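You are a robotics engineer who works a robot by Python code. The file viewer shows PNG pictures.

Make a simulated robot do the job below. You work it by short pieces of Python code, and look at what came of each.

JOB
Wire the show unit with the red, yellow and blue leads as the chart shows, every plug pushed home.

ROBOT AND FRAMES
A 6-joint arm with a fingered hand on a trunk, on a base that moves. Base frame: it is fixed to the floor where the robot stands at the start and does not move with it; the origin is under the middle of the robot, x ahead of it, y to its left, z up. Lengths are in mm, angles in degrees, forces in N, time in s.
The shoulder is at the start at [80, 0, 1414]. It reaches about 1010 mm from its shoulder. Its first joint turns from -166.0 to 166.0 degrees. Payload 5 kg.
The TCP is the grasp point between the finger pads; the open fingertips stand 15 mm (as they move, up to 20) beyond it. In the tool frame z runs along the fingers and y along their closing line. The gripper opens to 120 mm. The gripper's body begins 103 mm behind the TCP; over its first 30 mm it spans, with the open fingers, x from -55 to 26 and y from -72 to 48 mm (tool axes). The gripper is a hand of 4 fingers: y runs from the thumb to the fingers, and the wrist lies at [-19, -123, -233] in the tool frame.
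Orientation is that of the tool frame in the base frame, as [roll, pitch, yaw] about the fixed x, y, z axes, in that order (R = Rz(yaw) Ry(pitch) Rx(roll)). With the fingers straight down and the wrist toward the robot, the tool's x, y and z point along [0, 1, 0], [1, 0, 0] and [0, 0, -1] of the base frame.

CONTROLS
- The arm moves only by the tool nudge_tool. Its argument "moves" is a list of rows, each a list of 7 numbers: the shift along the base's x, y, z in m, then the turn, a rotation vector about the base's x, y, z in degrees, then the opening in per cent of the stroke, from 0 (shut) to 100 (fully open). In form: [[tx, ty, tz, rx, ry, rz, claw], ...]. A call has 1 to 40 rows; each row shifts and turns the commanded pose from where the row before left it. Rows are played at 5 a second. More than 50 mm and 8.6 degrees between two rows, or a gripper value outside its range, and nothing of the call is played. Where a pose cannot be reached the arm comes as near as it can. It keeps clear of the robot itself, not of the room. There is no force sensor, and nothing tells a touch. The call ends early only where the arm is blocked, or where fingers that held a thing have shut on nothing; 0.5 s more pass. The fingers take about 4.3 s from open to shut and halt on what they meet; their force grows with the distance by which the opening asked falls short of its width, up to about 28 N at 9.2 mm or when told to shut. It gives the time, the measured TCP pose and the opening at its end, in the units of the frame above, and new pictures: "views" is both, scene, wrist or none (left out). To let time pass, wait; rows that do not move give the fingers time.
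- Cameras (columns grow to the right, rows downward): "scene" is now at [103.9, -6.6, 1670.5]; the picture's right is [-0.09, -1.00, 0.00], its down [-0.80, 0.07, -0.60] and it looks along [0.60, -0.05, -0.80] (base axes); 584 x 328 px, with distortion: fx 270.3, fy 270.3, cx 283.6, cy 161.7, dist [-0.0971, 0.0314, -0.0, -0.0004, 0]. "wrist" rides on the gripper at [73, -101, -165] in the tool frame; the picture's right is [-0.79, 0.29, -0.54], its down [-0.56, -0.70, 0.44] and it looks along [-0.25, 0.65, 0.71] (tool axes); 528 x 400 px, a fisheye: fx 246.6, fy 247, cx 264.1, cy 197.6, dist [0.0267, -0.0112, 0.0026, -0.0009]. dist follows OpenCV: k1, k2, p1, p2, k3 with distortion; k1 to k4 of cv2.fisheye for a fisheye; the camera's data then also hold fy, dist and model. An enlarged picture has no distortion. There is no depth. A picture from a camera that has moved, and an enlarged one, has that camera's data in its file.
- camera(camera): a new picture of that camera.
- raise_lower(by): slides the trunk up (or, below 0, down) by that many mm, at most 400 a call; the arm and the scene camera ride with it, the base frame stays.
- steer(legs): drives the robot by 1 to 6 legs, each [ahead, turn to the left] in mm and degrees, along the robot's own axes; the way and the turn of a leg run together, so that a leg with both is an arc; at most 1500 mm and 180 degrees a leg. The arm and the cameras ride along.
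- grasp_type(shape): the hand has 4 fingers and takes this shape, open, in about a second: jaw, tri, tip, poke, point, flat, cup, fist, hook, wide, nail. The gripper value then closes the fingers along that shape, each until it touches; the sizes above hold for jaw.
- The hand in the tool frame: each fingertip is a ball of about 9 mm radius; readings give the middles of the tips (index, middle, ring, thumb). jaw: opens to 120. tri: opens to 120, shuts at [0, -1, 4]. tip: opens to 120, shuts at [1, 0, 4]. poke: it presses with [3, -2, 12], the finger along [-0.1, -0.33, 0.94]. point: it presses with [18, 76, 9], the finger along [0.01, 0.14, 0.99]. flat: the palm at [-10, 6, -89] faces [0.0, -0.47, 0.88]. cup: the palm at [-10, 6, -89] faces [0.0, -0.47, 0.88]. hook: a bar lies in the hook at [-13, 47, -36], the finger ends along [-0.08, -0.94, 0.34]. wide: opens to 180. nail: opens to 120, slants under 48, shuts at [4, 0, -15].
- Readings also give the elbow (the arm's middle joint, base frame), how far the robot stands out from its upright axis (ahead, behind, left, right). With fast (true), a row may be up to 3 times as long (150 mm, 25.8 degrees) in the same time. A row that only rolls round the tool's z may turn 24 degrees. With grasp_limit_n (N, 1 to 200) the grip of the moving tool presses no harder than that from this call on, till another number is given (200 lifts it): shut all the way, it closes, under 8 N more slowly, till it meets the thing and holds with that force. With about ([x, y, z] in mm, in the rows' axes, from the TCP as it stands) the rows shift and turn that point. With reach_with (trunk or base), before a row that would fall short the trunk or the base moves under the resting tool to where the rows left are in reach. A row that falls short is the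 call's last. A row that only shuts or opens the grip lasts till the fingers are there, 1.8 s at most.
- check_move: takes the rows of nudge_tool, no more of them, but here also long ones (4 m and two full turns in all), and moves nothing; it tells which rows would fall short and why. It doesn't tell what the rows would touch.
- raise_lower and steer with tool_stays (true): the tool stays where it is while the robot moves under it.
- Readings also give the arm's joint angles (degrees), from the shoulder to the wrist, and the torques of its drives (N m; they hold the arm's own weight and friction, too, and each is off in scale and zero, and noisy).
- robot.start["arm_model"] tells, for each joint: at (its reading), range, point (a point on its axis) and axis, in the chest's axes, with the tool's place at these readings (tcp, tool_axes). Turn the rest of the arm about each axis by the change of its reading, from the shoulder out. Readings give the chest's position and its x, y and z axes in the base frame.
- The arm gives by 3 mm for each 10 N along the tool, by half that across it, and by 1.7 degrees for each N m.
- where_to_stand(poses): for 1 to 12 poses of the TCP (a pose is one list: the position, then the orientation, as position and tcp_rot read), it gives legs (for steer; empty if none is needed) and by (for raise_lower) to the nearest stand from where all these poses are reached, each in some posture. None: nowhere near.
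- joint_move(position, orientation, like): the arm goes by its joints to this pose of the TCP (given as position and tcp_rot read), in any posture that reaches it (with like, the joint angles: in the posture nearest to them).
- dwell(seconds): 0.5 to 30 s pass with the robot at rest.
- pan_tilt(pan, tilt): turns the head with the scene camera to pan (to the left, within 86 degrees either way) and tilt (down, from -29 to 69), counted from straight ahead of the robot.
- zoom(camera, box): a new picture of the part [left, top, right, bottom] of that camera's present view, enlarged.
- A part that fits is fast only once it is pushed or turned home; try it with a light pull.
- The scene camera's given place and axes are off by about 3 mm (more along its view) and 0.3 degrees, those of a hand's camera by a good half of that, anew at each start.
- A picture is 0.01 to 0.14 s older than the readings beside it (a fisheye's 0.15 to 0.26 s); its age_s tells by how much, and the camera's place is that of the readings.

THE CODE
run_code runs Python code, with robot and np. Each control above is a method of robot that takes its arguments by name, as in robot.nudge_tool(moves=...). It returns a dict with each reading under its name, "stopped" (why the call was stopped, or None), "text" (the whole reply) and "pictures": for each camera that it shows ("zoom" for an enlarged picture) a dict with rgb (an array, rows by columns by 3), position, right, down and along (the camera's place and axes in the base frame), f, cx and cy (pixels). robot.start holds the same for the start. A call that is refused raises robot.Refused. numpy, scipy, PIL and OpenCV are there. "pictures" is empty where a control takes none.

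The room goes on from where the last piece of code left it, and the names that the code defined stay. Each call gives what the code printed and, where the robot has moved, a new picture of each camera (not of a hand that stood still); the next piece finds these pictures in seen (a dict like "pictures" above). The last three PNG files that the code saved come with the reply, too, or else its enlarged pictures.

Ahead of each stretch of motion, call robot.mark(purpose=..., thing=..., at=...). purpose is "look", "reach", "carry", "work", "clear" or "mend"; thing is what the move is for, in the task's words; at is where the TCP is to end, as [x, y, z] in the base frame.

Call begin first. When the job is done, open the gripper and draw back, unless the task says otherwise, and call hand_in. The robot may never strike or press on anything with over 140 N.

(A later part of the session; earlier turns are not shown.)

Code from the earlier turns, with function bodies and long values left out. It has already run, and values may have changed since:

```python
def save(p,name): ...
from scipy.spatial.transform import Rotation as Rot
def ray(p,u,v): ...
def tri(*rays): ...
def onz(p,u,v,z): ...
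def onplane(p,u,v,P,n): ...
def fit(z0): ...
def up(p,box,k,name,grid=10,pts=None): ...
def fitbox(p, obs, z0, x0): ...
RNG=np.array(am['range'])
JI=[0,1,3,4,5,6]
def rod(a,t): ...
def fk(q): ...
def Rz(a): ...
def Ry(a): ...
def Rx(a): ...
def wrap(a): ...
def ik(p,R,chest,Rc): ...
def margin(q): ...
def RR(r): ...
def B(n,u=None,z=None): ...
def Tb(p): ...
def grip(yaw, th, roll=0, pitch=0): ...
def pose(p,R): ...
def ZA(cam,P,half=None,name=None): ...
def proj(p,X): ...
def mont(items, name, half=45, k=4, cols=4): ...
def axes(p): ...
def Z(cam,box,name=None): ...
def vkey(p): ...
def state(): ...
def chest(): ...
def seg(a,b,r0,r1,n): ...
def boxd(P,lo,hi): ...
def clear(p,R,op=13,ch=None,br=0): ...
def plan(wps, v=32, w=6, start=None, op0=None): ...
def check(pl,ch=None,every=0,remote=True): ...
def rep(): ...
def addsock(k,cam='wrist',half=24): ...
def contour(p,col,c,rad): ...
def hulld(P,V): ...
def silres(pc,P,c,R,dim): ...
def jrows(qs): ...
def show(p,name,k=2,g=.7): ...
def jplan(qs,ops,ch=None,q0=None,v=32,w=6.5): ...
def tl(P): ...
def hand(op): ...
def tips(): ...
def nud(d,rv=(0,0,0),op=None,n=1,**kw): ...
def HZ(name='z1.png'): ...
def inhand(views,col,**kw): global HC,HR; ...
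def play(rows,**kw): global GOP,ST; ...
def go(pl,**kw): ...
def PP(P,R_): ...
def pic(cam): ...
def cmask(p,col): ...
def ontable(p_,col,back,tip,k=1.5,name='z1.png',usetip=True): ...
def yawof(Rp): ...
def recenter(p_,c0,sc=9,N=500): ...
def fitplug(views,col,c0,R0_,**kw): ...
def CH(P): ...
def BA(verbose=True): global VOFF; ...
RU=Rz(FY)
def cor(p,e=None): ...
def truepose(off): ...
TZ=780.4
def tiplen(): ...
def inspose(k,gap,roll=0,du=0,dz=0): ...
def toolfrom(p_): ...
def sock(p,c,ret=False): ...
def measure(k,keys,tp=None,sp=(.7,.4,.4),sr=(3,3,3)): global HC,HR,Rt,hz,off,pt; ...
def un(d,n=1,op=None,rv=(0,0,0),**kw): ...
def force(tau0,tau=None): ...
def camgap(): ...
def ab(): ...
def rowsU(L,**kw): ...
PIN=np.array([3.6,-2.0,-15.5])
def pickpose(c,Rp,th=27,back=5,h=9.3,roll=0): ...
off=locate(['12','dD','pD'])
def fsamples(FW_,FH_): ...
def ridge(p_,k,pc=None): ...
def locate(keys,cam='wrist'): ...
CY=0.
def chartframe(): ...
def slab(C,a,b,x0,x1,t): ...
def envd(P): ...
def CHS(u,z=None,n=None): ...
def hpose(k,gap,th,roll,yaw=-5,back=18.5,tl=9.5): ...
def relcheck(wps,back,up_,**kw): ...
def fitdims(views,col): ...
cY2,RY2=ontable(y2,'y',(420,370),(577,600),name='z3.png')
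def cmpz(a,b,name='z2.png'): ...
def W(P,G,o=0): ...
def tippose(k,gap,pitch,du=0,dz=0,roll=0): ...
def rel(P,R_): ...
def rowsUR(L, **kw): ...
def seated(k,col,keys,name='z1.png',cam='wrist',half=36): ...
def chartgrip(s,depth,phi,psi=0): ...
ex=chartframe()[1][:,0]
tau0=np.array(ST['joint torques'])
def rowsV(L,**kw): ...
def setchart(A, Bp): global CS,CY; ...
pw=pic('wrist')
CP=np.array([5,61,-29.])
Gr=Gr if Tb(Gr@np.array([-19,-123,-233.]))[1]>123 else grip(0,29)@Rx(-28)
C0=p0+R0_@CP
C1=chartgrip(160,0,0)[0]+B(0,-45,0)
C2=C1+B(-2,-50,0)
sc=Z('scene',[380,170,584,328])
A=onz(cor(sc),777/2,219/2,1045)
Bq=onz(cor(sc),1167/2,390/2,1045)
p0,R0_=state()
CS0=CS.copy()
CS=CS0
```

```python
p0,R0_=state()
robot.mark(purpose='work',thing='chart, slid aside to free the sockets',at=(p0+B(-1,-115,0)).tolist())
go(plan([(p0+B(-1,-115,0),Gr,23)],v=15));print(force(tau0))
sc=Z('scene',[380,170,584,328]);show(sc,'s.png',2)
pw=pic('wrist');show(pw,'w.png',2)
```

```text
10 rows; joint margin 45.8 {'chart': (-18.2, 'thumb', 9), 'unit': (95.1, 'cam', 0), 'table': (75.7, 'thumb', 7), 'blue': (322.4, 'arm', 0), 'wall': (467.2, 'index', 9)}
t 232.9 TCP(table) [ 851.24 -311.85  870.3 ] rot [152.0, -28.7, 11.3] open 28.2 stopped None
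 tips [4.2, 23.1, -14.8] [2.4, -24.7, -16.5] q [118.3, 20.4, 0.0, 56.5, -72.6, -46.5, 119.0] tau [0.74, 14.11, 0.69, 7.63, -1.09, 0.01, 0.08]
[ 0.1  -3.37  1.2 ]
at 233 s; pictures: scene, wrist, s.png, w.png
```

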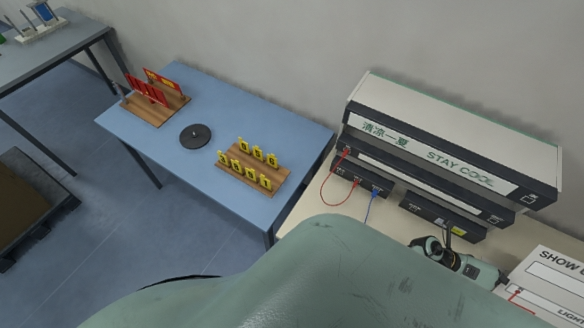

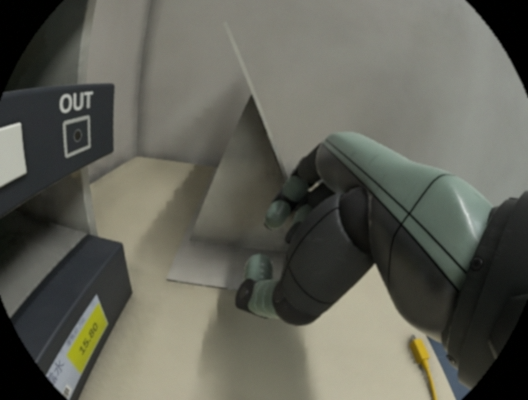

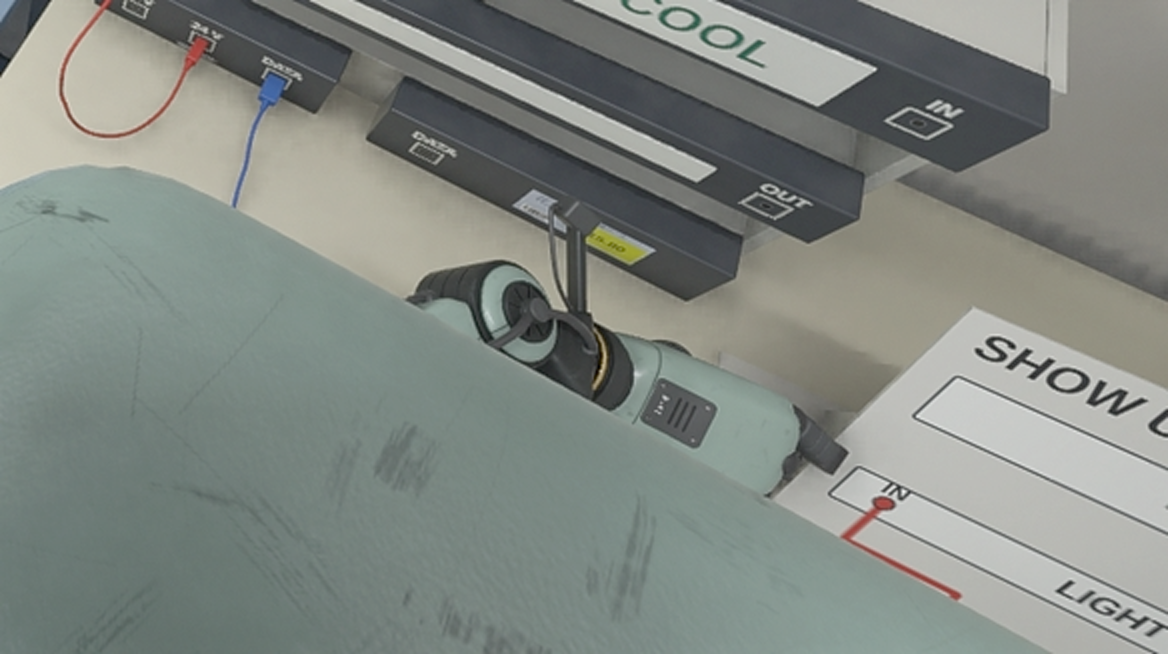

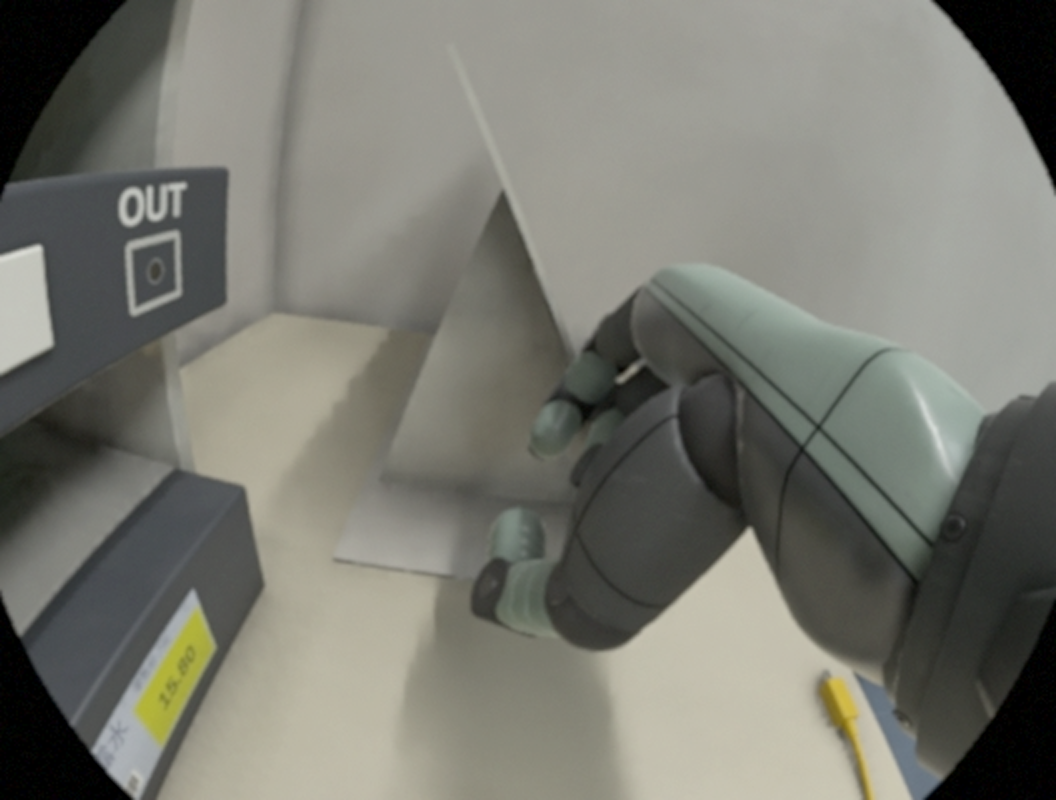

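```python
A=onz(cor(sc),974/2,307/2,1045);Bq=onz(cor(sc),1167/2,391/2,1045);print(Tb(A),Tb(Bq));setchart(A,Bq)
COL='y'
a=ZA('wrist',cY2,36);show(a,'z2.png',1.5)
c,Rp,_=fitplug([(a,None)],'y',cY2,RY2,sp=(4,4,.6),sr=(2,1.5,8));print(Tb(cY2),yawof(RY2))
cY2,RY2=c,Rp
for bu,bz in((69,1474),(69,1420),(30,1474),(0,1474),(0,1420)):
    ch=(chest()[0]+(bu-69)*chest()[1][:,0]+[0,0,bz-1474],chest()[1])
    for th in (28,):
        P,R_=pickpose(cY2,RY2,th);print(bu,bz,th,[ik(P+[0,0,h],R_,*ch)[0][JI].round().tolist() for h in(0,40,100)])
```

```text
[ 906.37 -347.4  1045.  ] [ 909.41 -451.36 1045.  ]
CY -1.9 shift(table) [  26.2 -353.9    0. ] foot corners [[756.0, -352.0], [768.0, -773.0], [956.0, -767.0], [944.0, -346.0]]
d [ 2.57  2.86  1.01 -1.55 -0.63 -0.23] sd [0.31 0.5  0.47 1.2  0.64 0.67] dim [27.6  12.81 11.8   2.08  9.2 ] shift [-0.  0.] cost 41.3
centre [ 666.82 -260.51  787.92] tip [ 666.44 -283.5   787.81] roll,pitch,yaw [ -0.39   0.29 -90.93]
[ 664.01 -257.89  786.89] -90.69712335936363
Traceback (most recent call last):
  File "code140", line 9, in <module>
    P,R_=pickpose(cY2,RY2,th);print(bu,bz,th,[ik(P+[0,0,h],R_,*ch)[0][JI].round().tolist() for h in(0,40,100)])
                                              ~~~~~~~~~~~~~~~~~~~~^^^
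IndexError: list index out of range
at 233 s; pictures: z2.png, z1.png
```

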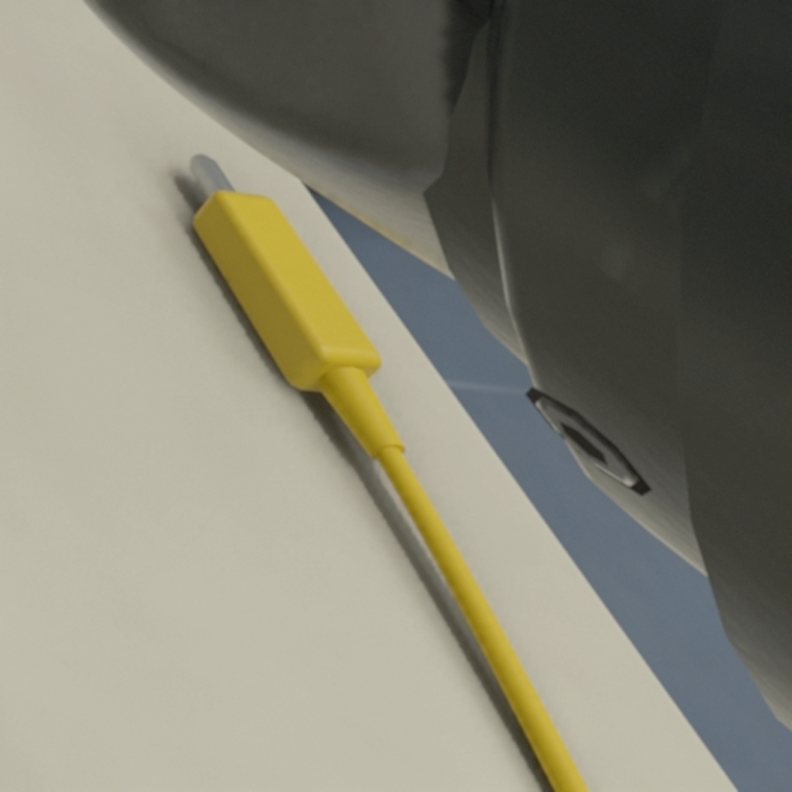

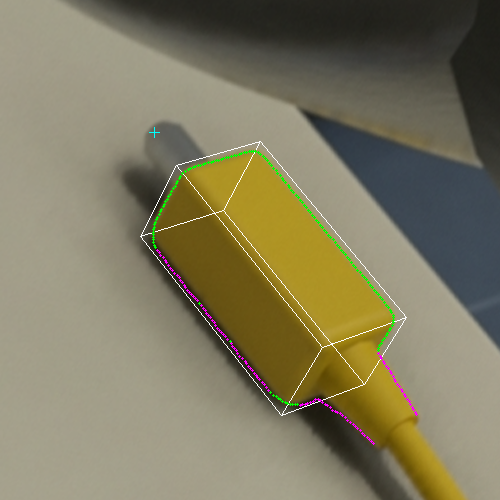

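```python
def CH2(bu,bz): 
    c=chest()[0]+(bu-Tb(chest()[0])[1])*chest()[1][:,0];c[2]=bz;return c,chest()[1]
def qq(P,R_,ch):
    s=ik(P,R_,*ch);return s[0][JI].round().astype(int).tolist() if s else None
for bu,bz in((69,1420),(30,1474),(30,1420),(0,1474),(0,1420),(-30,1474)):
    ch=CH2(bu,bz)
    for th in (28,):
        P,R_=pickpose(cY2,RY2,th);print(bu,bz,th,[qq(P+[0,0,h],R_,ch) for h in(0,40,100)])
print(RNG)
```

```text
69 1420 28 [[121, 30, 47, -38, -101, 163], [121, 27, 58, -40, -108, 158], [121, 26, 70, -42, -116, 150]]
30 1474 28 [[117, 31, 34, -36, -94, 173], [117, 27, 50, -37, -103, 166], [117, 24, 65, -39, -113, 159]]
30 1420 28 [[117, 26, 54, -37, -106, 164], [117, 24, 64, -39, -112, 159], [117, 23, 75, -42, -120, 152]]
0 1474 28 [[115, 28, 41, -34, -98, 173], [115, 24, 54, -36, -106, 168], [115, 22, 68, -38, -116, 160]]
0 1420 28 [[115, 23, 58, -36, -109, 166], [115, 22, 67, -38, -115, 161], [115, 21, 78, -42, -123, 153]]
-30 1474 28 [[112, 25, 46, -33, -102, 175], [112, 22, 58, -35, -109, 169], [112, 20, 71, -38, -118, 162]]
[[-164.  164.]
 [ -66.  124.]
 [   0.    0.]
 [   2.  147.]
 [-164.  164.]
 [-115.  115.]
 [-172.  172.]]
at 233 s; pictures: none, as the robot has not moved
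```

```python
def rc(wps,du,dz,**kw):
    # reach test as if the base had moved du ahead and the trunk dz up
    sh=-du*chest()[1][:,0]-np.array([0,0,dz])
    pl=plan([(w[0]+sh,w[1],w[2]) for w in wps],**kw)
    print(du,dz,robot.check_move(moves=pl['rows'][:40].tolist())['text'].split('\n')[0],len(pl['rows']))
    return pl,sh
pg,G=pickpose(cY2,RY2,28.5)
Gm=grip(-45,29,-14)
wy=[W((770,-250,860),Gm,20),(pg+[0,0,30],G,20),(pg-[0,0,3],G,20),(pg+[0,0,25],G,20),W((760,-240,880),grip(-55,28,-8,-5),20),(*hpose('OUT',50,28,-12),20),(*hpose('OUT',-12,28,-12),20)]
for du,dz in((0,-35),(-20,-30),(-45,-25),(-60,0)):
    pl,sh=rc(wy,du,dz,v=40,w=7.5)
```

```text
0 -35 every row is in reach 35
-20 -30 every row is in reach 36
-45 -25 every row is in reach 36
-60 0 every row is in reach 36
at 233 s; pictures: scene, wrist
```

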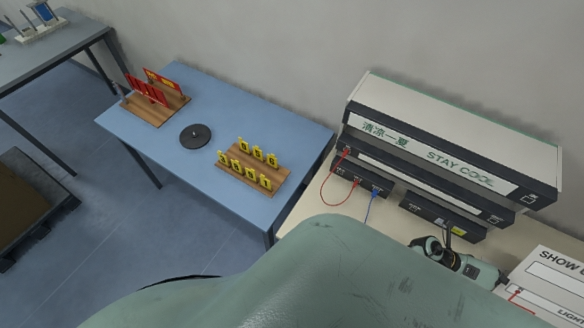

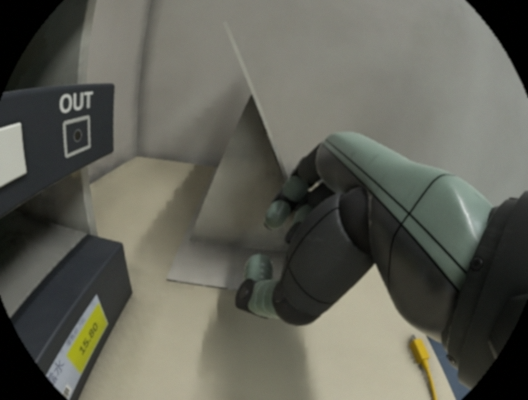

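```python
p0,R0_=state()
wy=[(p0+B(-12,32,0),grip(-5,29)@Rx(-25),22),W((765,-250,875),Gm,20),(pg+[0,0,62],G,20)]
robot.mark(purpose='reach',thing='yellow lead, right plug',at=pg.tolist())
if go(plan(wy,v=28,w=7)):
    ST=robot.raise_lower(by=-35);rep()
a=ZA('wrist',cY2,40);show(a,'z2.png',1.5)
c,Rp,_=fitplug([(a,None)],'y',cY2,RY2,sp=(4,4,.6),sr=(2,1.5,8))
```

```text
17 rows; joint margin 9.4 {'chart': (6.8, 'index', 0), 'unit': (95.5, 'cam', 0), 'table': (58.6, 'tips', 16), 'blue': (356.6, 'arm', 4), 'wall': (474.7, 'index', 0)}
t 236.9 TCP(table) [ 664.2  -258.38  836.9 ] rot [179.7, -29.0, -84.0] open 24.6 stopped None
 tips [3.5, 21.0, -13.9] [3.8, -22.6, -15.8] q [120.6, 28.8, 0.0, 50.0, -39.2, -103.3, 162.9] tau [-0.13, 14.66, 0.76, 6.23, -1.08, -0.97, -0.01]
t 237.9 TCP(table) [ 663.63 -258.17  804.  ] rot [179.7, -29.0, -83.9] open 24.6 stopped None
 tips [3.5, 21.0, -13.9] [3.8, -22.6, -15.8] q [120.6, 28.8, 0.0, 50.1, -39.2, -103.4, 162.8] tau [0.03, 15.4, 0.6, 5.47, -0.96, -0.82, 0.2]
d [-2.26 -2.8  -0.05  0.92  0.15  0.32] sd [0.08 0.24 0.42 1.6  0.91 0.56] dim [27.6  12.81 11.8   2.08  9.2 ] shift [-0.  0.] cost 44.8
centre [ 664.06 -258.2   787.91] tip [ 663.81 -281.2   787.73] roll,pitch,yaw [  0.53   0.44 -90.62]
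at 238 s; pictures: scene, wrist, z2.png, z1.png
```

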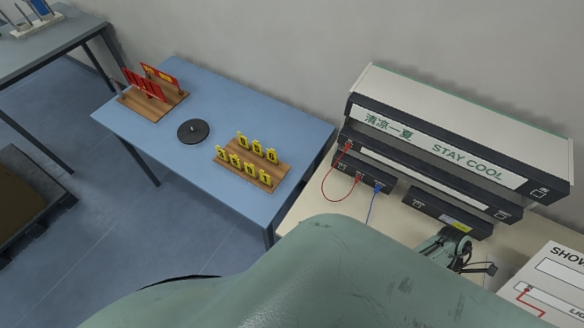

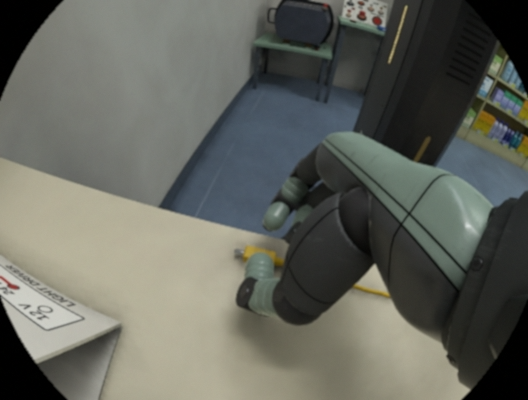

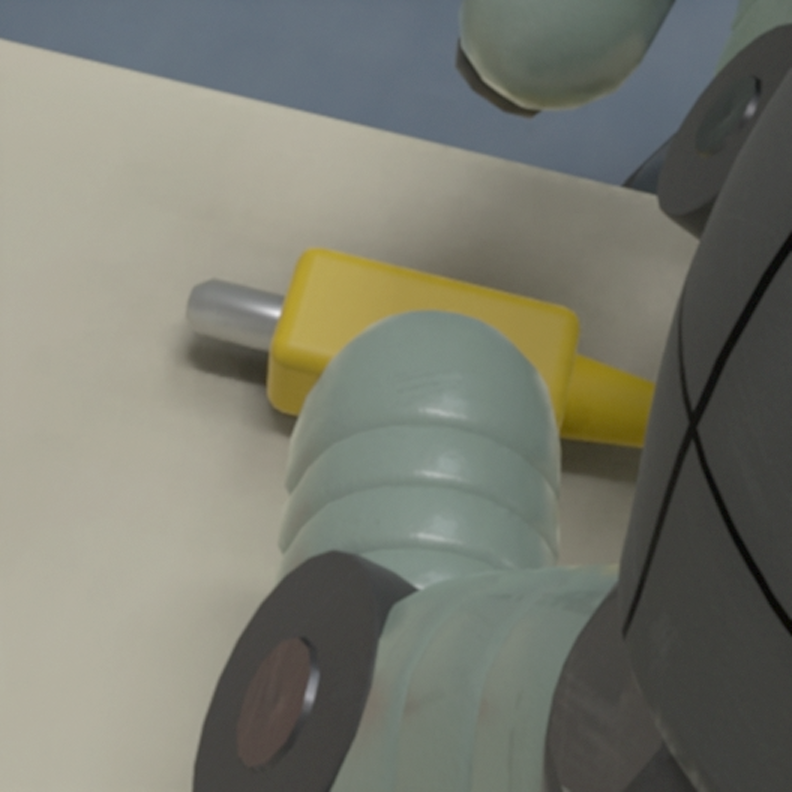

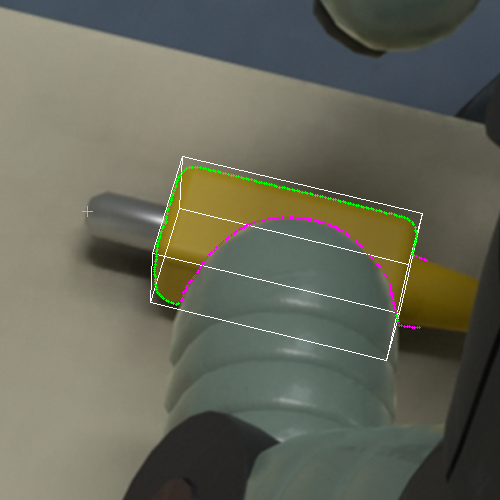

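```python
c[2]=TZ+6.4;c,Rp,_=fitplug([(a,None)],'y',c,Rp,sp=(4,4,.5),sr=(2,1.5,8));cY2,RY2=c,Rp
pg,G=pickpose(cY2,RY2,28.5,back=5.5)
robot.mark(purpose='reach',thing='yellow lead, right plug',at=pg.tolist())
tau0=np.array(ST['joint torques'])
go(plan([(pg+[0,0,14],G,20),(pg,G,20)],v=9,w=3));print(force(tau0))
a=HZ('z2.png');pt,Rt=toolfrom(a)
c,Rp,_=fitplug([(a,None)],'y',cY2,RY2,sp=(2,2,.6),sr=(2,1.5,4));print('pinch-centre',((pt+Rt@PIN-c)@Rp).round(1))
```

```text
d [ 0.07 -0.43  0.35  1.01  0.   -0.02] sd [0.08 0.24 0.39 1.67 0.91 0.58] dim [27.6  12.81 11.8   2.08  9.2 ] shift [-0.  0.] cost 48.2
centre [ 663.63 -258.28  787.15] tip [ 663.37 -281.27  786.97] roll,pitch,yaw [  1.54   0.44 -90.64]
6 rows; joint margin 5.9 {'chart': (93.9, 'thumb', 5), 'unit': (130.5, 'wrist', 0), 'table': (-3.4, 'tips', 5), 'blue': (392.8, 'arm', 0), 'wall': (551.6, 'tips', 0)}
t 239.6 TCP(table) [ 662.62 -256.55  774.6 ] rot [179.9, -28.3, -83.5] open 24.6 stopped None
 tips [3.6, 20.7, -14.8] [3.5, -22.4, -16.6] q [120.8, 30.4, 0.0, 42.6, -38.1, -98.4, 165.9] tau [-0.17, 13.7, 0.3, 5.16, -0.55, -0.48, -0.13]
[ 0.44 -0.27 -3.13]
d [0.77 0.15 0.98 2.27 0.44 1.05] sd [0.08 0.25 0.37 1.73 0.89 0.64] dim [27.6  12.81 11.8   2.08  9.2 ] shift [-0.  0.] cost 44.6
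centre [ 663.74 -259.05  788.13] tip [ 663.92 -282.05  787.79] roll,pitch,yaw [  3.83   0.83 -89.57]
pinch-centre [-4.7  1.1  2.2]
at 240 s; pictures: scene, wrist, z2.png, z1.png
```

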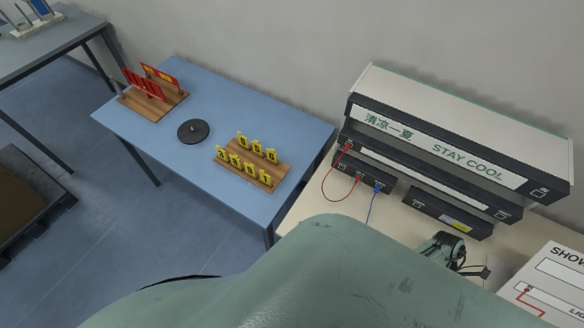

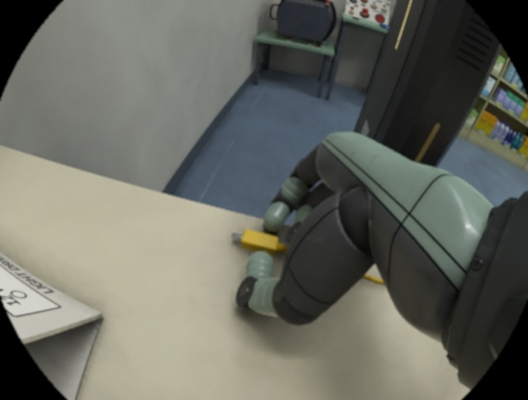

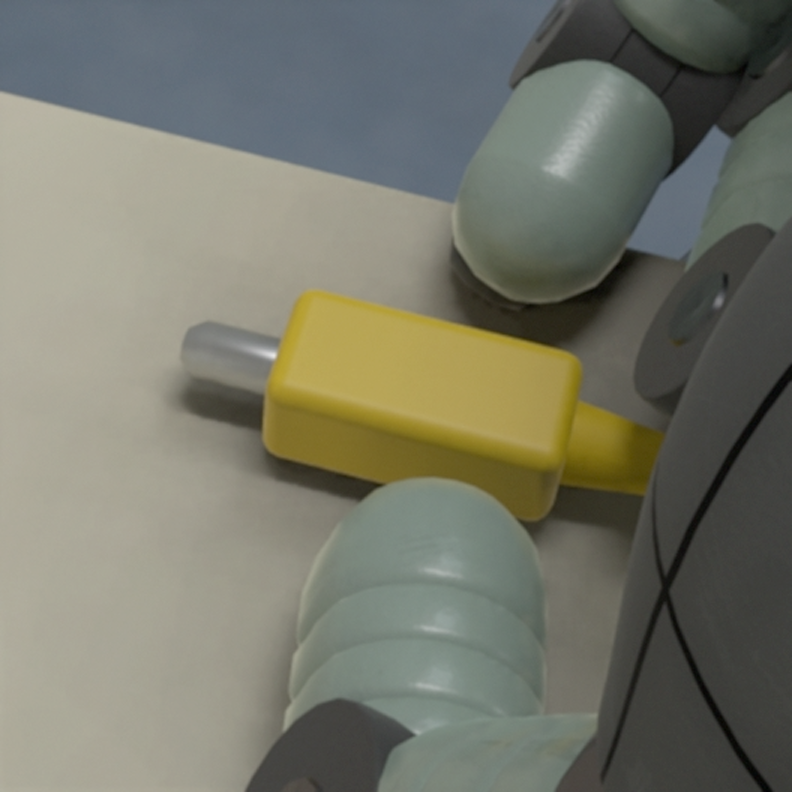

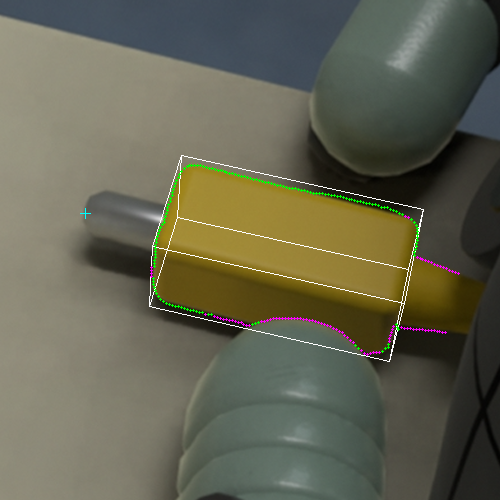

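```python
play([[0,0,-.0005,0,0,0,20],[0,0,0,0,0,0,0],[0,0,0,0,0,0,0]],grasp_limit_n=6);print(force(tau0))
hy0=a=HZ('z2.png');pt,Rt=toolfrom(a)
c,Rp,_=fitplug([(a,None)],'y',c,Rp,sp=(2,2,.6),sr=(3,2,5));print('pinch-centre',((pt+Rt@PIN-c)@Rp).round(1))
HC=Rt.T@(c-pt);HR=Rt.T@Rp;print(HC,HR[:,0])
```

```text
t 241.5 TCP(table) [ 661.39 -256.61  773.9 ] rot [-179.9, -28.6, -83.7] open 8.5 stopped None
 tips [4.5, 11.7, -15.5] [3.1, -16.9, -17.2] q [120.8, 30.3, 0.0, 42.7, -38.1, -98.2, 166.0] tau [0.54, 13.96, 0.51, 5.11, -0.51, -0.92, -0.1]
[-0.66  0.63 -2.08]
d [-0.16  3.1   0.19  1.72  0.17  2.25] sd [0.08 0.27 0.36 2.47 0.91 0.71] dim [27.6  12.81 11.8   2.08  9.2 ] shift [ 0. -0.] cost 49.8
centre [ 666.83 -258.87  788.53] tip [ 667.91 -281.84  788.2 ] roll,pitch,yaw [  5.58   0.82 -87.31]
pinch-centre [-5.1 -0.8  0.9]
[  7.47  -3.58 -12.37] [ 0.86 -0.13  0.49]
at 241 s; pictures: scene, wrist, z2.png, z1.png
```

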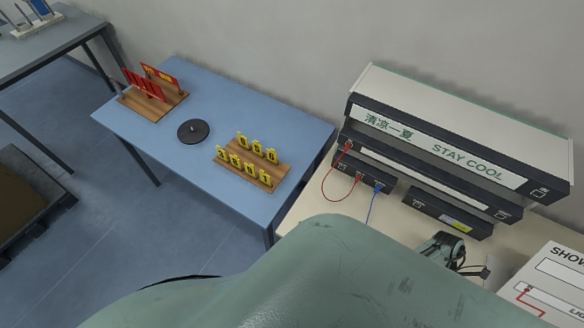

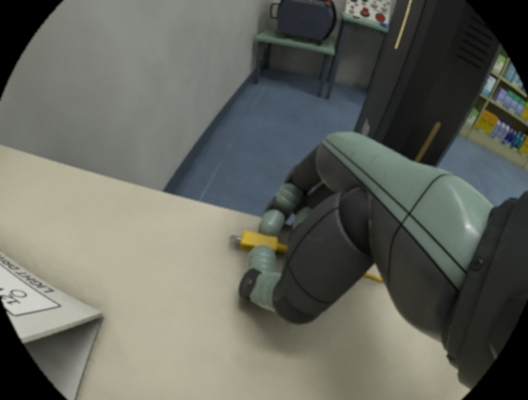

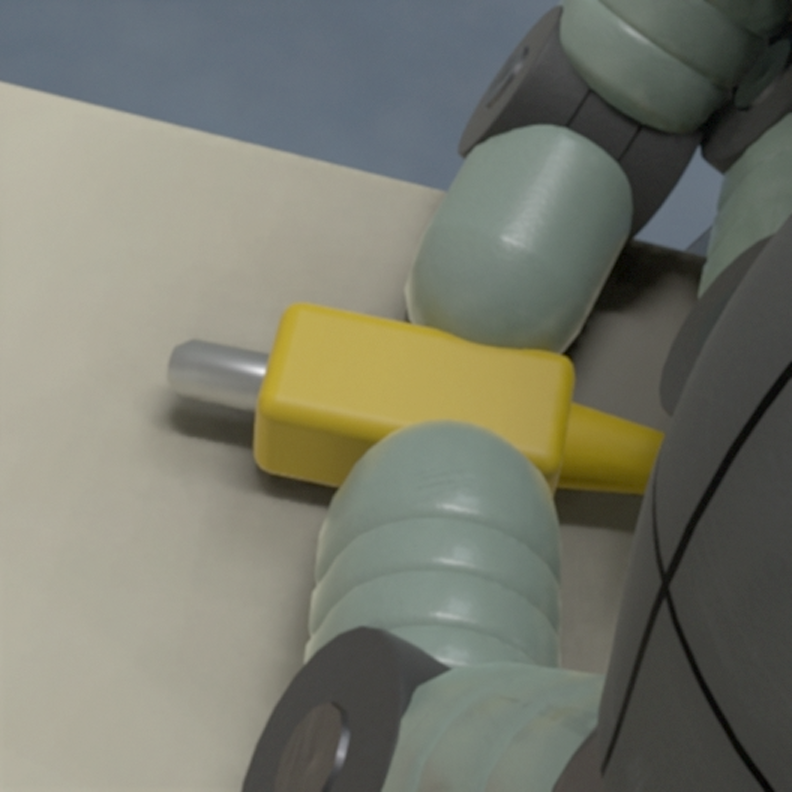

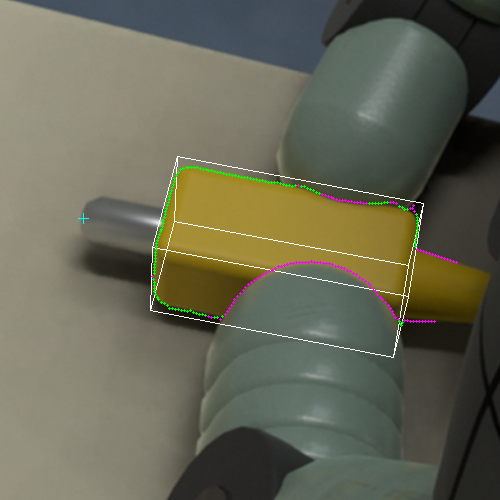

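```python
p0,R0_=state()
HR=HR@Rx(-5)   # it lay flat on the table: the fit's roll is not real
Pi,Ri=inspose('OUT',40,-5)
wy=[(p0+[0,0,22],R0_,0),W((740,-250,860),grip(-62,28,-4,-4),0),W((850,-255,935),grip(-24,28,-6,-4),0),(Pi,Ri,0)]
pl=plan(wy,v=22,w=6);check(pl,every=4)
robot.mark(purpose='carry',thing='yellow lead to the light bar OUT socket',at=Pi.tolist())
if go(pl):
    hy1=HZ('h.png')
    e=measure('OUT',['OUT'],sp=(1.5,.6,1.5),sr=(4,10,4));print(camgap())
```

```text
0 [ 661. -257.  782.] [ 121.   29.   45.  -38. -100.  165.] (98.0, 'thumb') (133.9, 'wrist')
4 [ 683. -256.  822.] [ 118.   25.   59.  -43. -102.  154.] (109.8, 'thumb') (130.9, 'wrist')
8 [ 740. -256.  845.] [114.  21.  67. -51. -92. 137.] (102.9, 'tips') (128.9, 'cam')
12 [ 789. -255.  880.] [113.  19.  76. -51. -83. 122.] (84.3, 'index') (106.5, 'cam')
16 [ 841. -258.  914.] [115.  19.  81. -46. -74. 105.] (58.3, 'index') (87.6, 'cam')
20 [ 899. -270.  939.] [117.  23.  79. -36. -65.  88.] (20.1, 'index') (60.2, 'cam')
22 [ 914. -273.  944.] [118.  25.  78. -33. -63.  83.] (15.8, 'index') (51.5, 'cam')
23 rows; joint margin 7.0 {'chart': (15.8, 'index', 22), 'unit': (51.5, 'cam', 22), 'table': (4.4, 'tips', 0), 'blue': (345.1, 'arm', 13), 'wall': (488.9, 'index', 22)}
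every row is in reach
fingertips at the last pose, as now bent (base frame): [[947.0, -103.0, 959.0], [907.0, -87.0, 993.0], [884.0, -84.0, 989.0], [944.0, -75.0, 958.0]]
23 rows; joint margin 7.0 {'chart': (15.8, 'index', 22), 'unit': (51.5, 'cam', 22), 'table': (4.4, 'tips', 0), 'blue': (345.1, 'arm', 13), 'wall': (488.9, 'index', 22)}
t 246.5 TCP(table) [ 915.19 -274.77  942.7 ] rot [173.5, -29.6, 6.0] open 7.6 stopped None
 tips [4.9, 11.7, -14.2] [3.9, -17.5, -16.4] q [118.3, 25.0, 0.0, 77.5, -32.8, -62.9, 82.6] tau [0.68, 16.38, 0.21, 7.82, -0.8, 1.48, 0.2]
[('OUT', 62, 0.03)] view off [-0.28 -1.51  0.37 -0.33  0.5   0.35] sd [0.52 0.53 0.42]
d [ 0.39 -0.74 -0.9  -2.21 -2.87 -4.88] sd [0.09 0.32 0.49 1.76 1.06 0.68] dim [27.6  12.81 11.8   2.08  9.2 ] shift [-0.  0.] cost 47.7
centre [ 916.6  -270.58  955.44] tip [ 939.44 -272.95  956.67] roll,pitch,yaw [-7.11 -3.06 -5.92]
HC [  7.45  -2.91 -11.34] [ 0.89 -0.05  0.45]
TIP-SOCKET (n,u,z) [-38.57  -4.34  -1.26] rpy [-7.11 -3.06 -5.06]
65.39129990586525
at 247 s; pictures: scene, wrist, h.png, z2.png, z1.png
```

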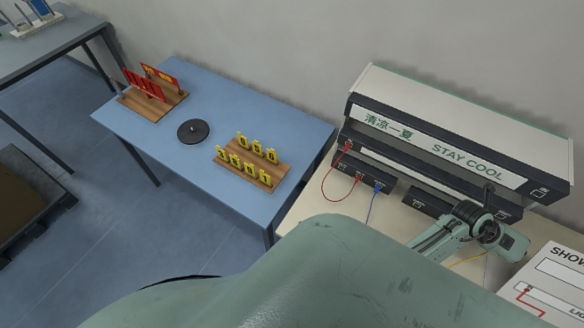

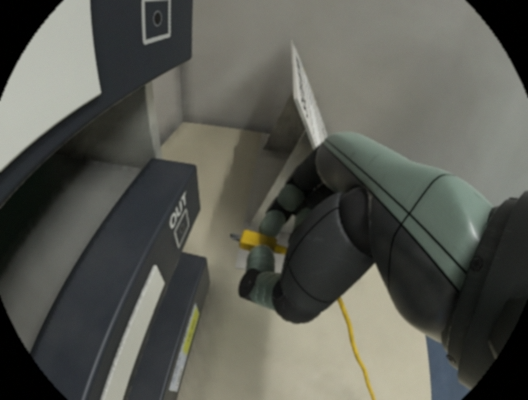

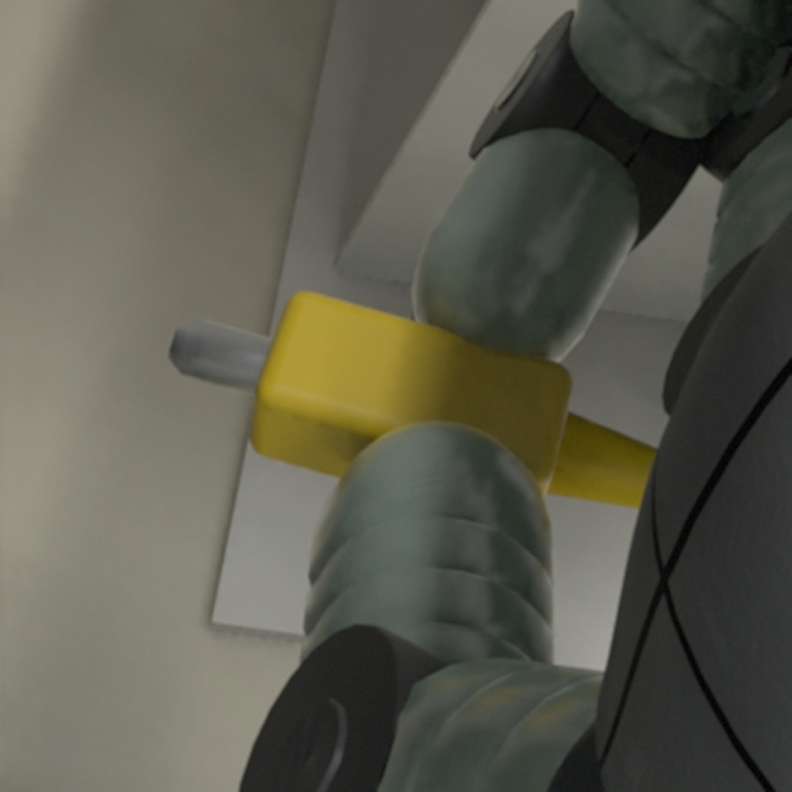

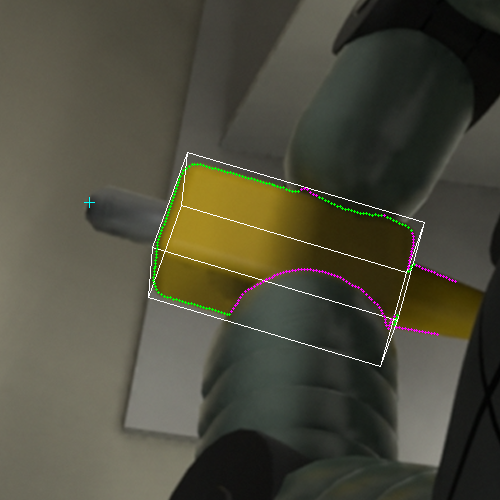

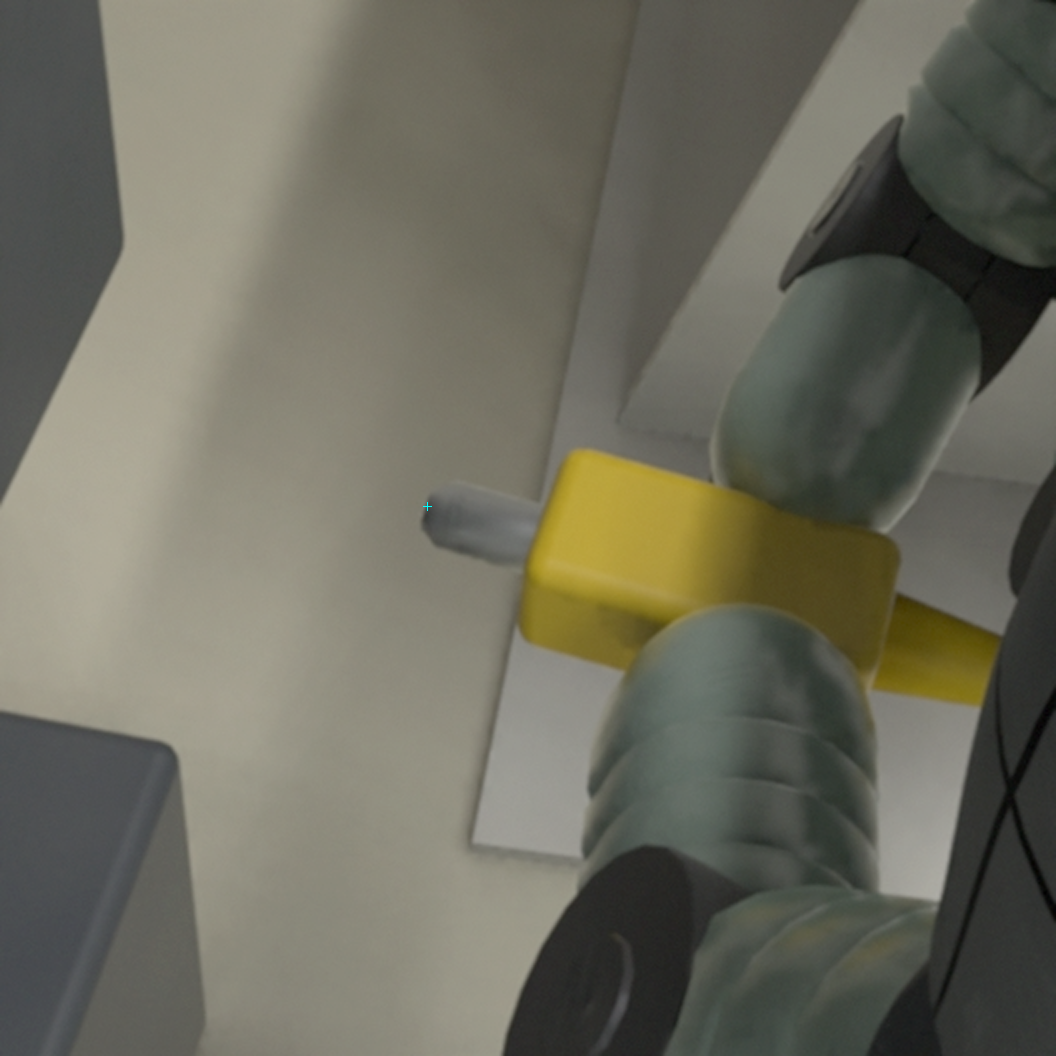

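```python
e=measure('OUT',['OUT'],tp=(423,515),sp=(1,.5,1),sr=(3,4,4))
P,R_=rel(*tippose('OUT',8,-1.5,roll=-4))
print(Tb(P),Rot.from_matrix(R_).as_euler('xyz',degrees=True))
robot.mark(purpose='carry',thing='yellow plug to the light bar OUT socket',at=P.tolist())
go(plan([(P,R_,0)],v=10,w=3))
e=measure('OUT',['OUT'],tp=(423,515),sp=(.7,.5,.7),sr=(3,3,3));print('camgap',camgap())
```

```text
[('OUT', 62, 0.03)] view off [-0.28 -1.51  0.37 -0.33  0.49  0.35] sd [0.52 0.53 0.42]
d [ 0.12 -0.43 -0.51 -0.21 -0.04  1.46] sd [0.09 0.26 0.45 1.65 0.91 0.58] dim [27.6  12.81 11.8   2.08  9.2 ] shift [-0.  0.] cost 52.9
centre [ 916.69 -271.08  955.  ] tip [ 939.59 -272.87  956.17] roll,pitch,yaw [-7.39 -2.92 -4.46]
HC [  7.35  -2.47 -10.83] [ 0.89 -0.07  0.45]
TIP-SOCKET (n,u,z) [-38.42  -4.26  -1.76] rpy [-7.39 -2.92 -3.61]
[ 945.51 -271.79  944.87] [177.33 -28.1    7.99]
6 rows; joint margin 45.6 {'chart': (15.9, 'index', 0), 'unit': (23.1, 'cam', 5), 'table': (163.4, 'tips', 0), 'blue': (375.1, 'arm', 0), 'wall': (486.8, 'index', 4)}
t 248.0 TCP(table) [ 945.02 -272.22  945.  ] rot [177.7, -28.2, 7.6] open 7.6 stopped None
 tips [4.9, 11.7, -14.2] [3.9, -17.5, -16.4] q [118.4, 29.8, 0.0, 72.1, -27.6, -63.2, 78.3] tau [-0.15, 17.3, 0.74, 8.0, -0.64, 1.36, 0.09]
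[('OUT', 61, 0.02)] view off [ 1.12  0.61  1.72 -0.01  0.07  0.26] sd [0.47 0.67 0.68]
d [ 0.06 -0.29 -0.63 -1.21 -0.25 -0.24] sd [0.07 0.22 0.38 1.61 0.91 0.57] dim [27.6  12.81 11.8   2.08  9.2 ] shift [-0.  0.] cost 54.4
centre [ 946.13 -269.25  957.  ] tip [ 969.11 -269.6   957.76] roll,pitch,yaw [-5.32 -1.9  -0.88]
HC [  7.15  -2.17 -10.24] [ 0.89 -0.07  0.44]
TIP-SOCKET (n,u,z) [-8.95 -0.55 -0.17] rpy [-5.32 -1.9  -0.03]
camgap 40.7025684569595
at 248 s; pictures: scene, wrist, z2.png, z1.png
```

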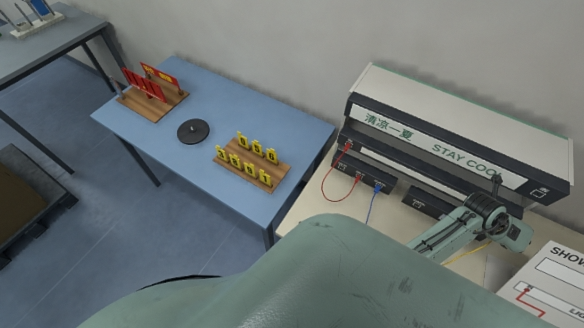

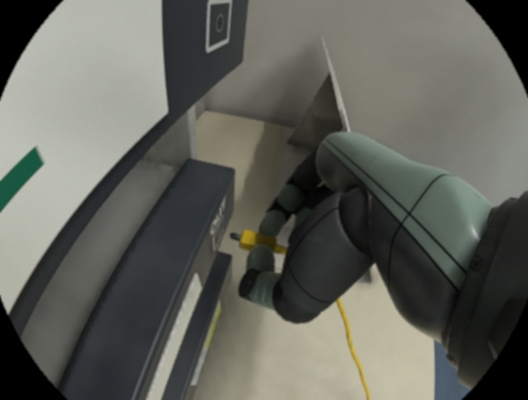

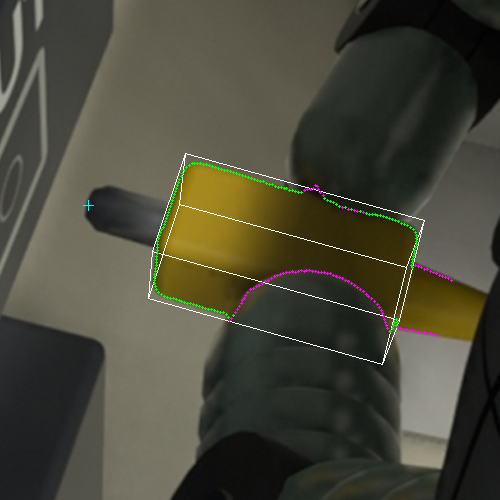

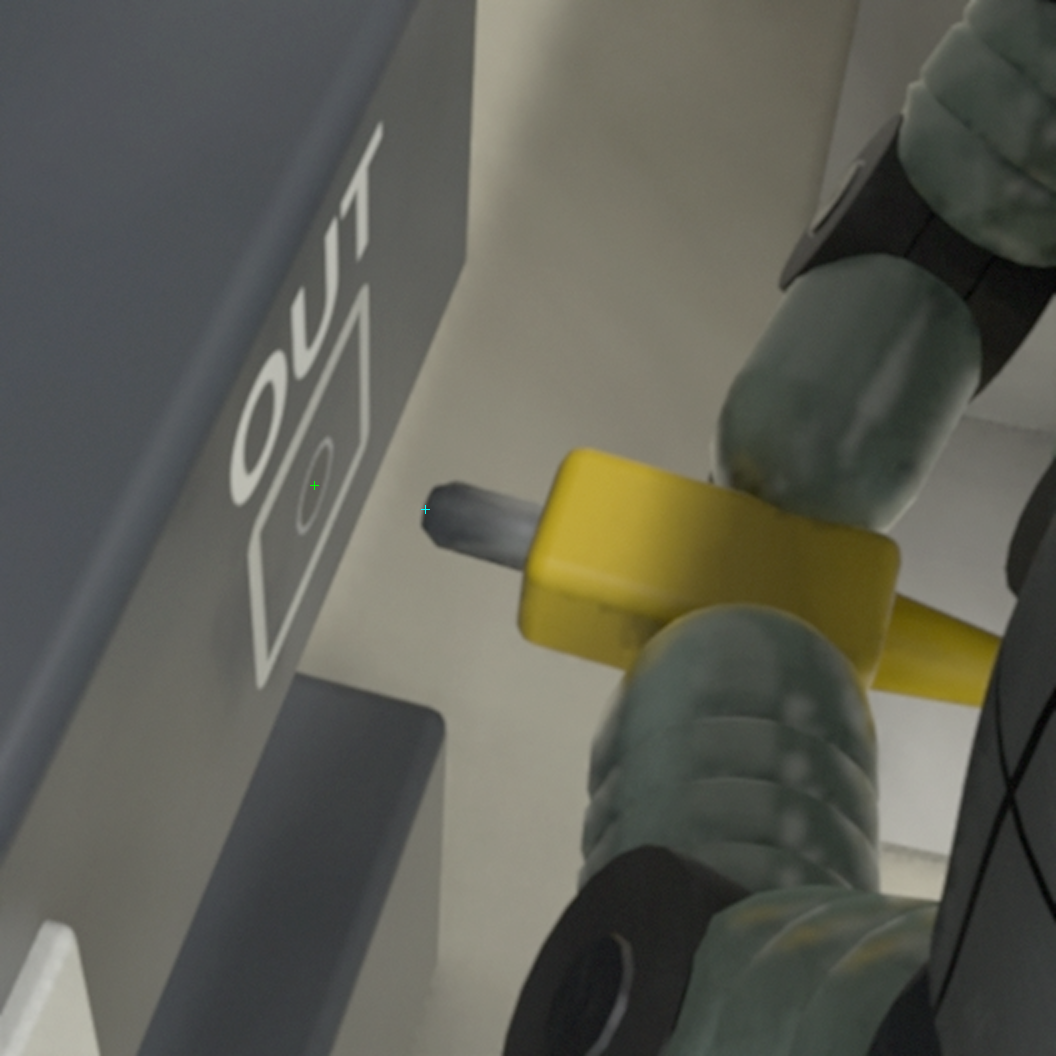

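```python
e=measure('OUT',['OUT','hIN'],tp=(423,512),sp=(.3,.2,.2),sr=(1,1,1))
if abs(e[1])<1.6 and abs(e[2])<1.6:
    tau0=np.array(ST['joint torques'])
    robot.mark(purpose='work',thing='yellow plug into the light bar OUT socket',at=(state()[0]+RU@np.array([18.5,0,0])).tolist())
    rowsU([(3.5,-e[1]*.8,-e[2]*.8),(3.5,0,0),(-e[0]-7+.6,0,0),(1,0,.2)]);print(force(tau0))
    e=measure('OUT',['OUT','hIN'],sp=(.7,.4,.3),sr=(3,3,3));print('camgap',camgap())
```

```text
[('OUT', 61, 0.05), ('hIN', 35, 0.09)] view off [1.08 0.82 1.78 0.04 0.08 0.31] sd [0.1  0.28 0.11]
d [ 0.02 -0.03 -0.04  0.1  -0.31 -0.13] sd [0.07 0.1  0.17 0.86 0.66 0.4 ] dim [27.6  12.81 11.8   2.08  9.2 ] shift [0. 0.] cost 51.0
centre [ 946.17 -269.31  956.86] tip [ 969.15 -269.72  957.77] roll,pitch,yaw [-5.26 -2.26 -1.03]
HC [  7.15  -2.15 -10.2 ] [ 0.9  -0.06  0.44]
TIP-SOCKET (n,u,z) [-8.91 -0.67 -0.16] rpy [-5.26 -2.26 -0.17]
t 249.2 TCP(table) [ 954.18 -269.62  945.4 ] rot [177.5, -28.4, 7.9] open 7.7 stopped None
 tips [4.9, 11.7, -14.2] [4.4, -17.3, -17.2] q [117.9, 31.1, 0.0, 69.8, -28.2, -62.5, 79.4] tau [-0.54, 18.24, 0.58, 8.25, -0.46, 1.83, 0.08]
[ 2.61 -0.86 -0.46]
[('OUT', 56, 0.06), ('hIN', 63, 0.05)] view off [0.18 0.3  0.32 0.04 0.19 0.1 ] sd [0.06 0.11 0.04]
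d [-0.49 -0.07 -0.06  1.8  -1.64 -0.19] sd [0.08 0.15 0.25 1.62 1.08 0.64] dim [27.6  12.81 11.8   2.08  9.2 ] shift [-0. -0.] cost 43.9
centre [ 956.17 -268.34  957.3 ] tip [ 979.11 -268.72  958.85] roll,pitch,yaw [-3.37 -3.87 -0.97]
HC [  6.69  -2.04 -10.36] [ 0.91 -0.06  0.41]
TIP-SOCKET (n,u,z) [1.04 0.48 0.92] rpy [-3.37 -3.87 -0.11]
camgap 30.36217926197618
at 249 s; pictures: scene, wrist, z2.png, z1.png
```

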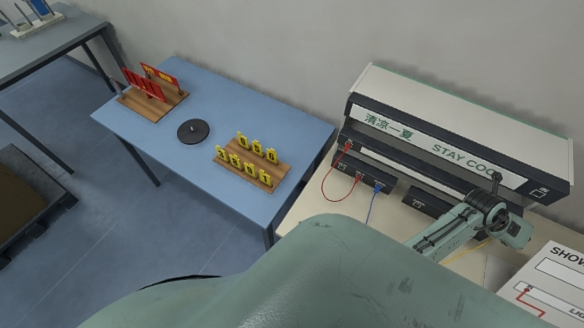

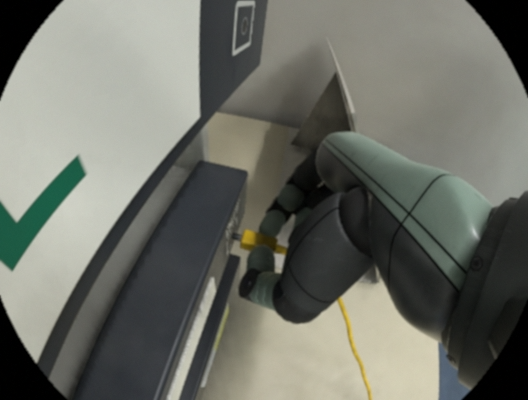

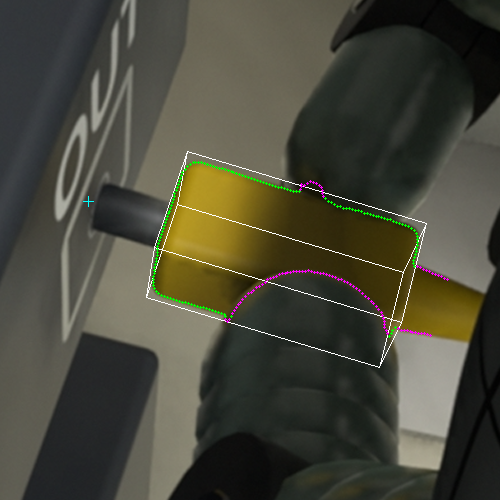

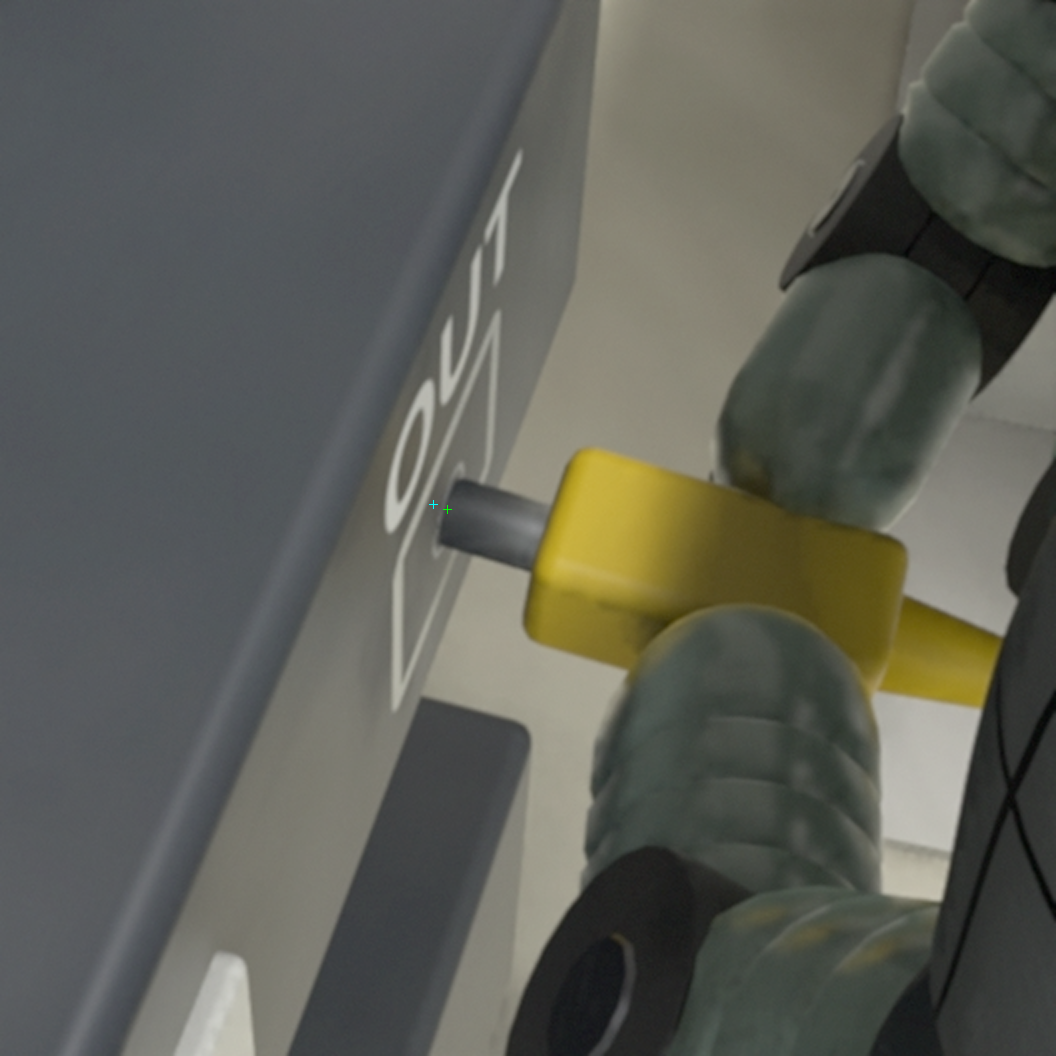

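```python
rowsU([(.7,0,.3),(.7,0,.3),(1,0,.2),(2,.3,0),(2,.3,0),(2,.3,0)],grasp_limit_n=23)
print(force(tau0))
a=Z('wrist',[205,190,305,290]);show(a,'z1.png',2)
pt,Rt=toolfrom(dict(a,off=off));print(camgap())
```

```text
t 250.8 TCP(table) [ 958.69 -269.48  946.4 ] rot [177.5, -28.1, 7.7] open 5.9 stopped None
 tips [5.2, 12.6, -13.7] [2.4, -14.5, -17.1] q [117.6, 32.0, 0.0, 68.4, -28.6, -62.2, 80.1] tau [-3.42, 19.47, 0.56, 8.12, -0.05, 2.68, 0.27]
[ 7.57 -0.73 -1.29]
25.26745786362218
at 251 s; pictures: scene, wrist, z1.png
```

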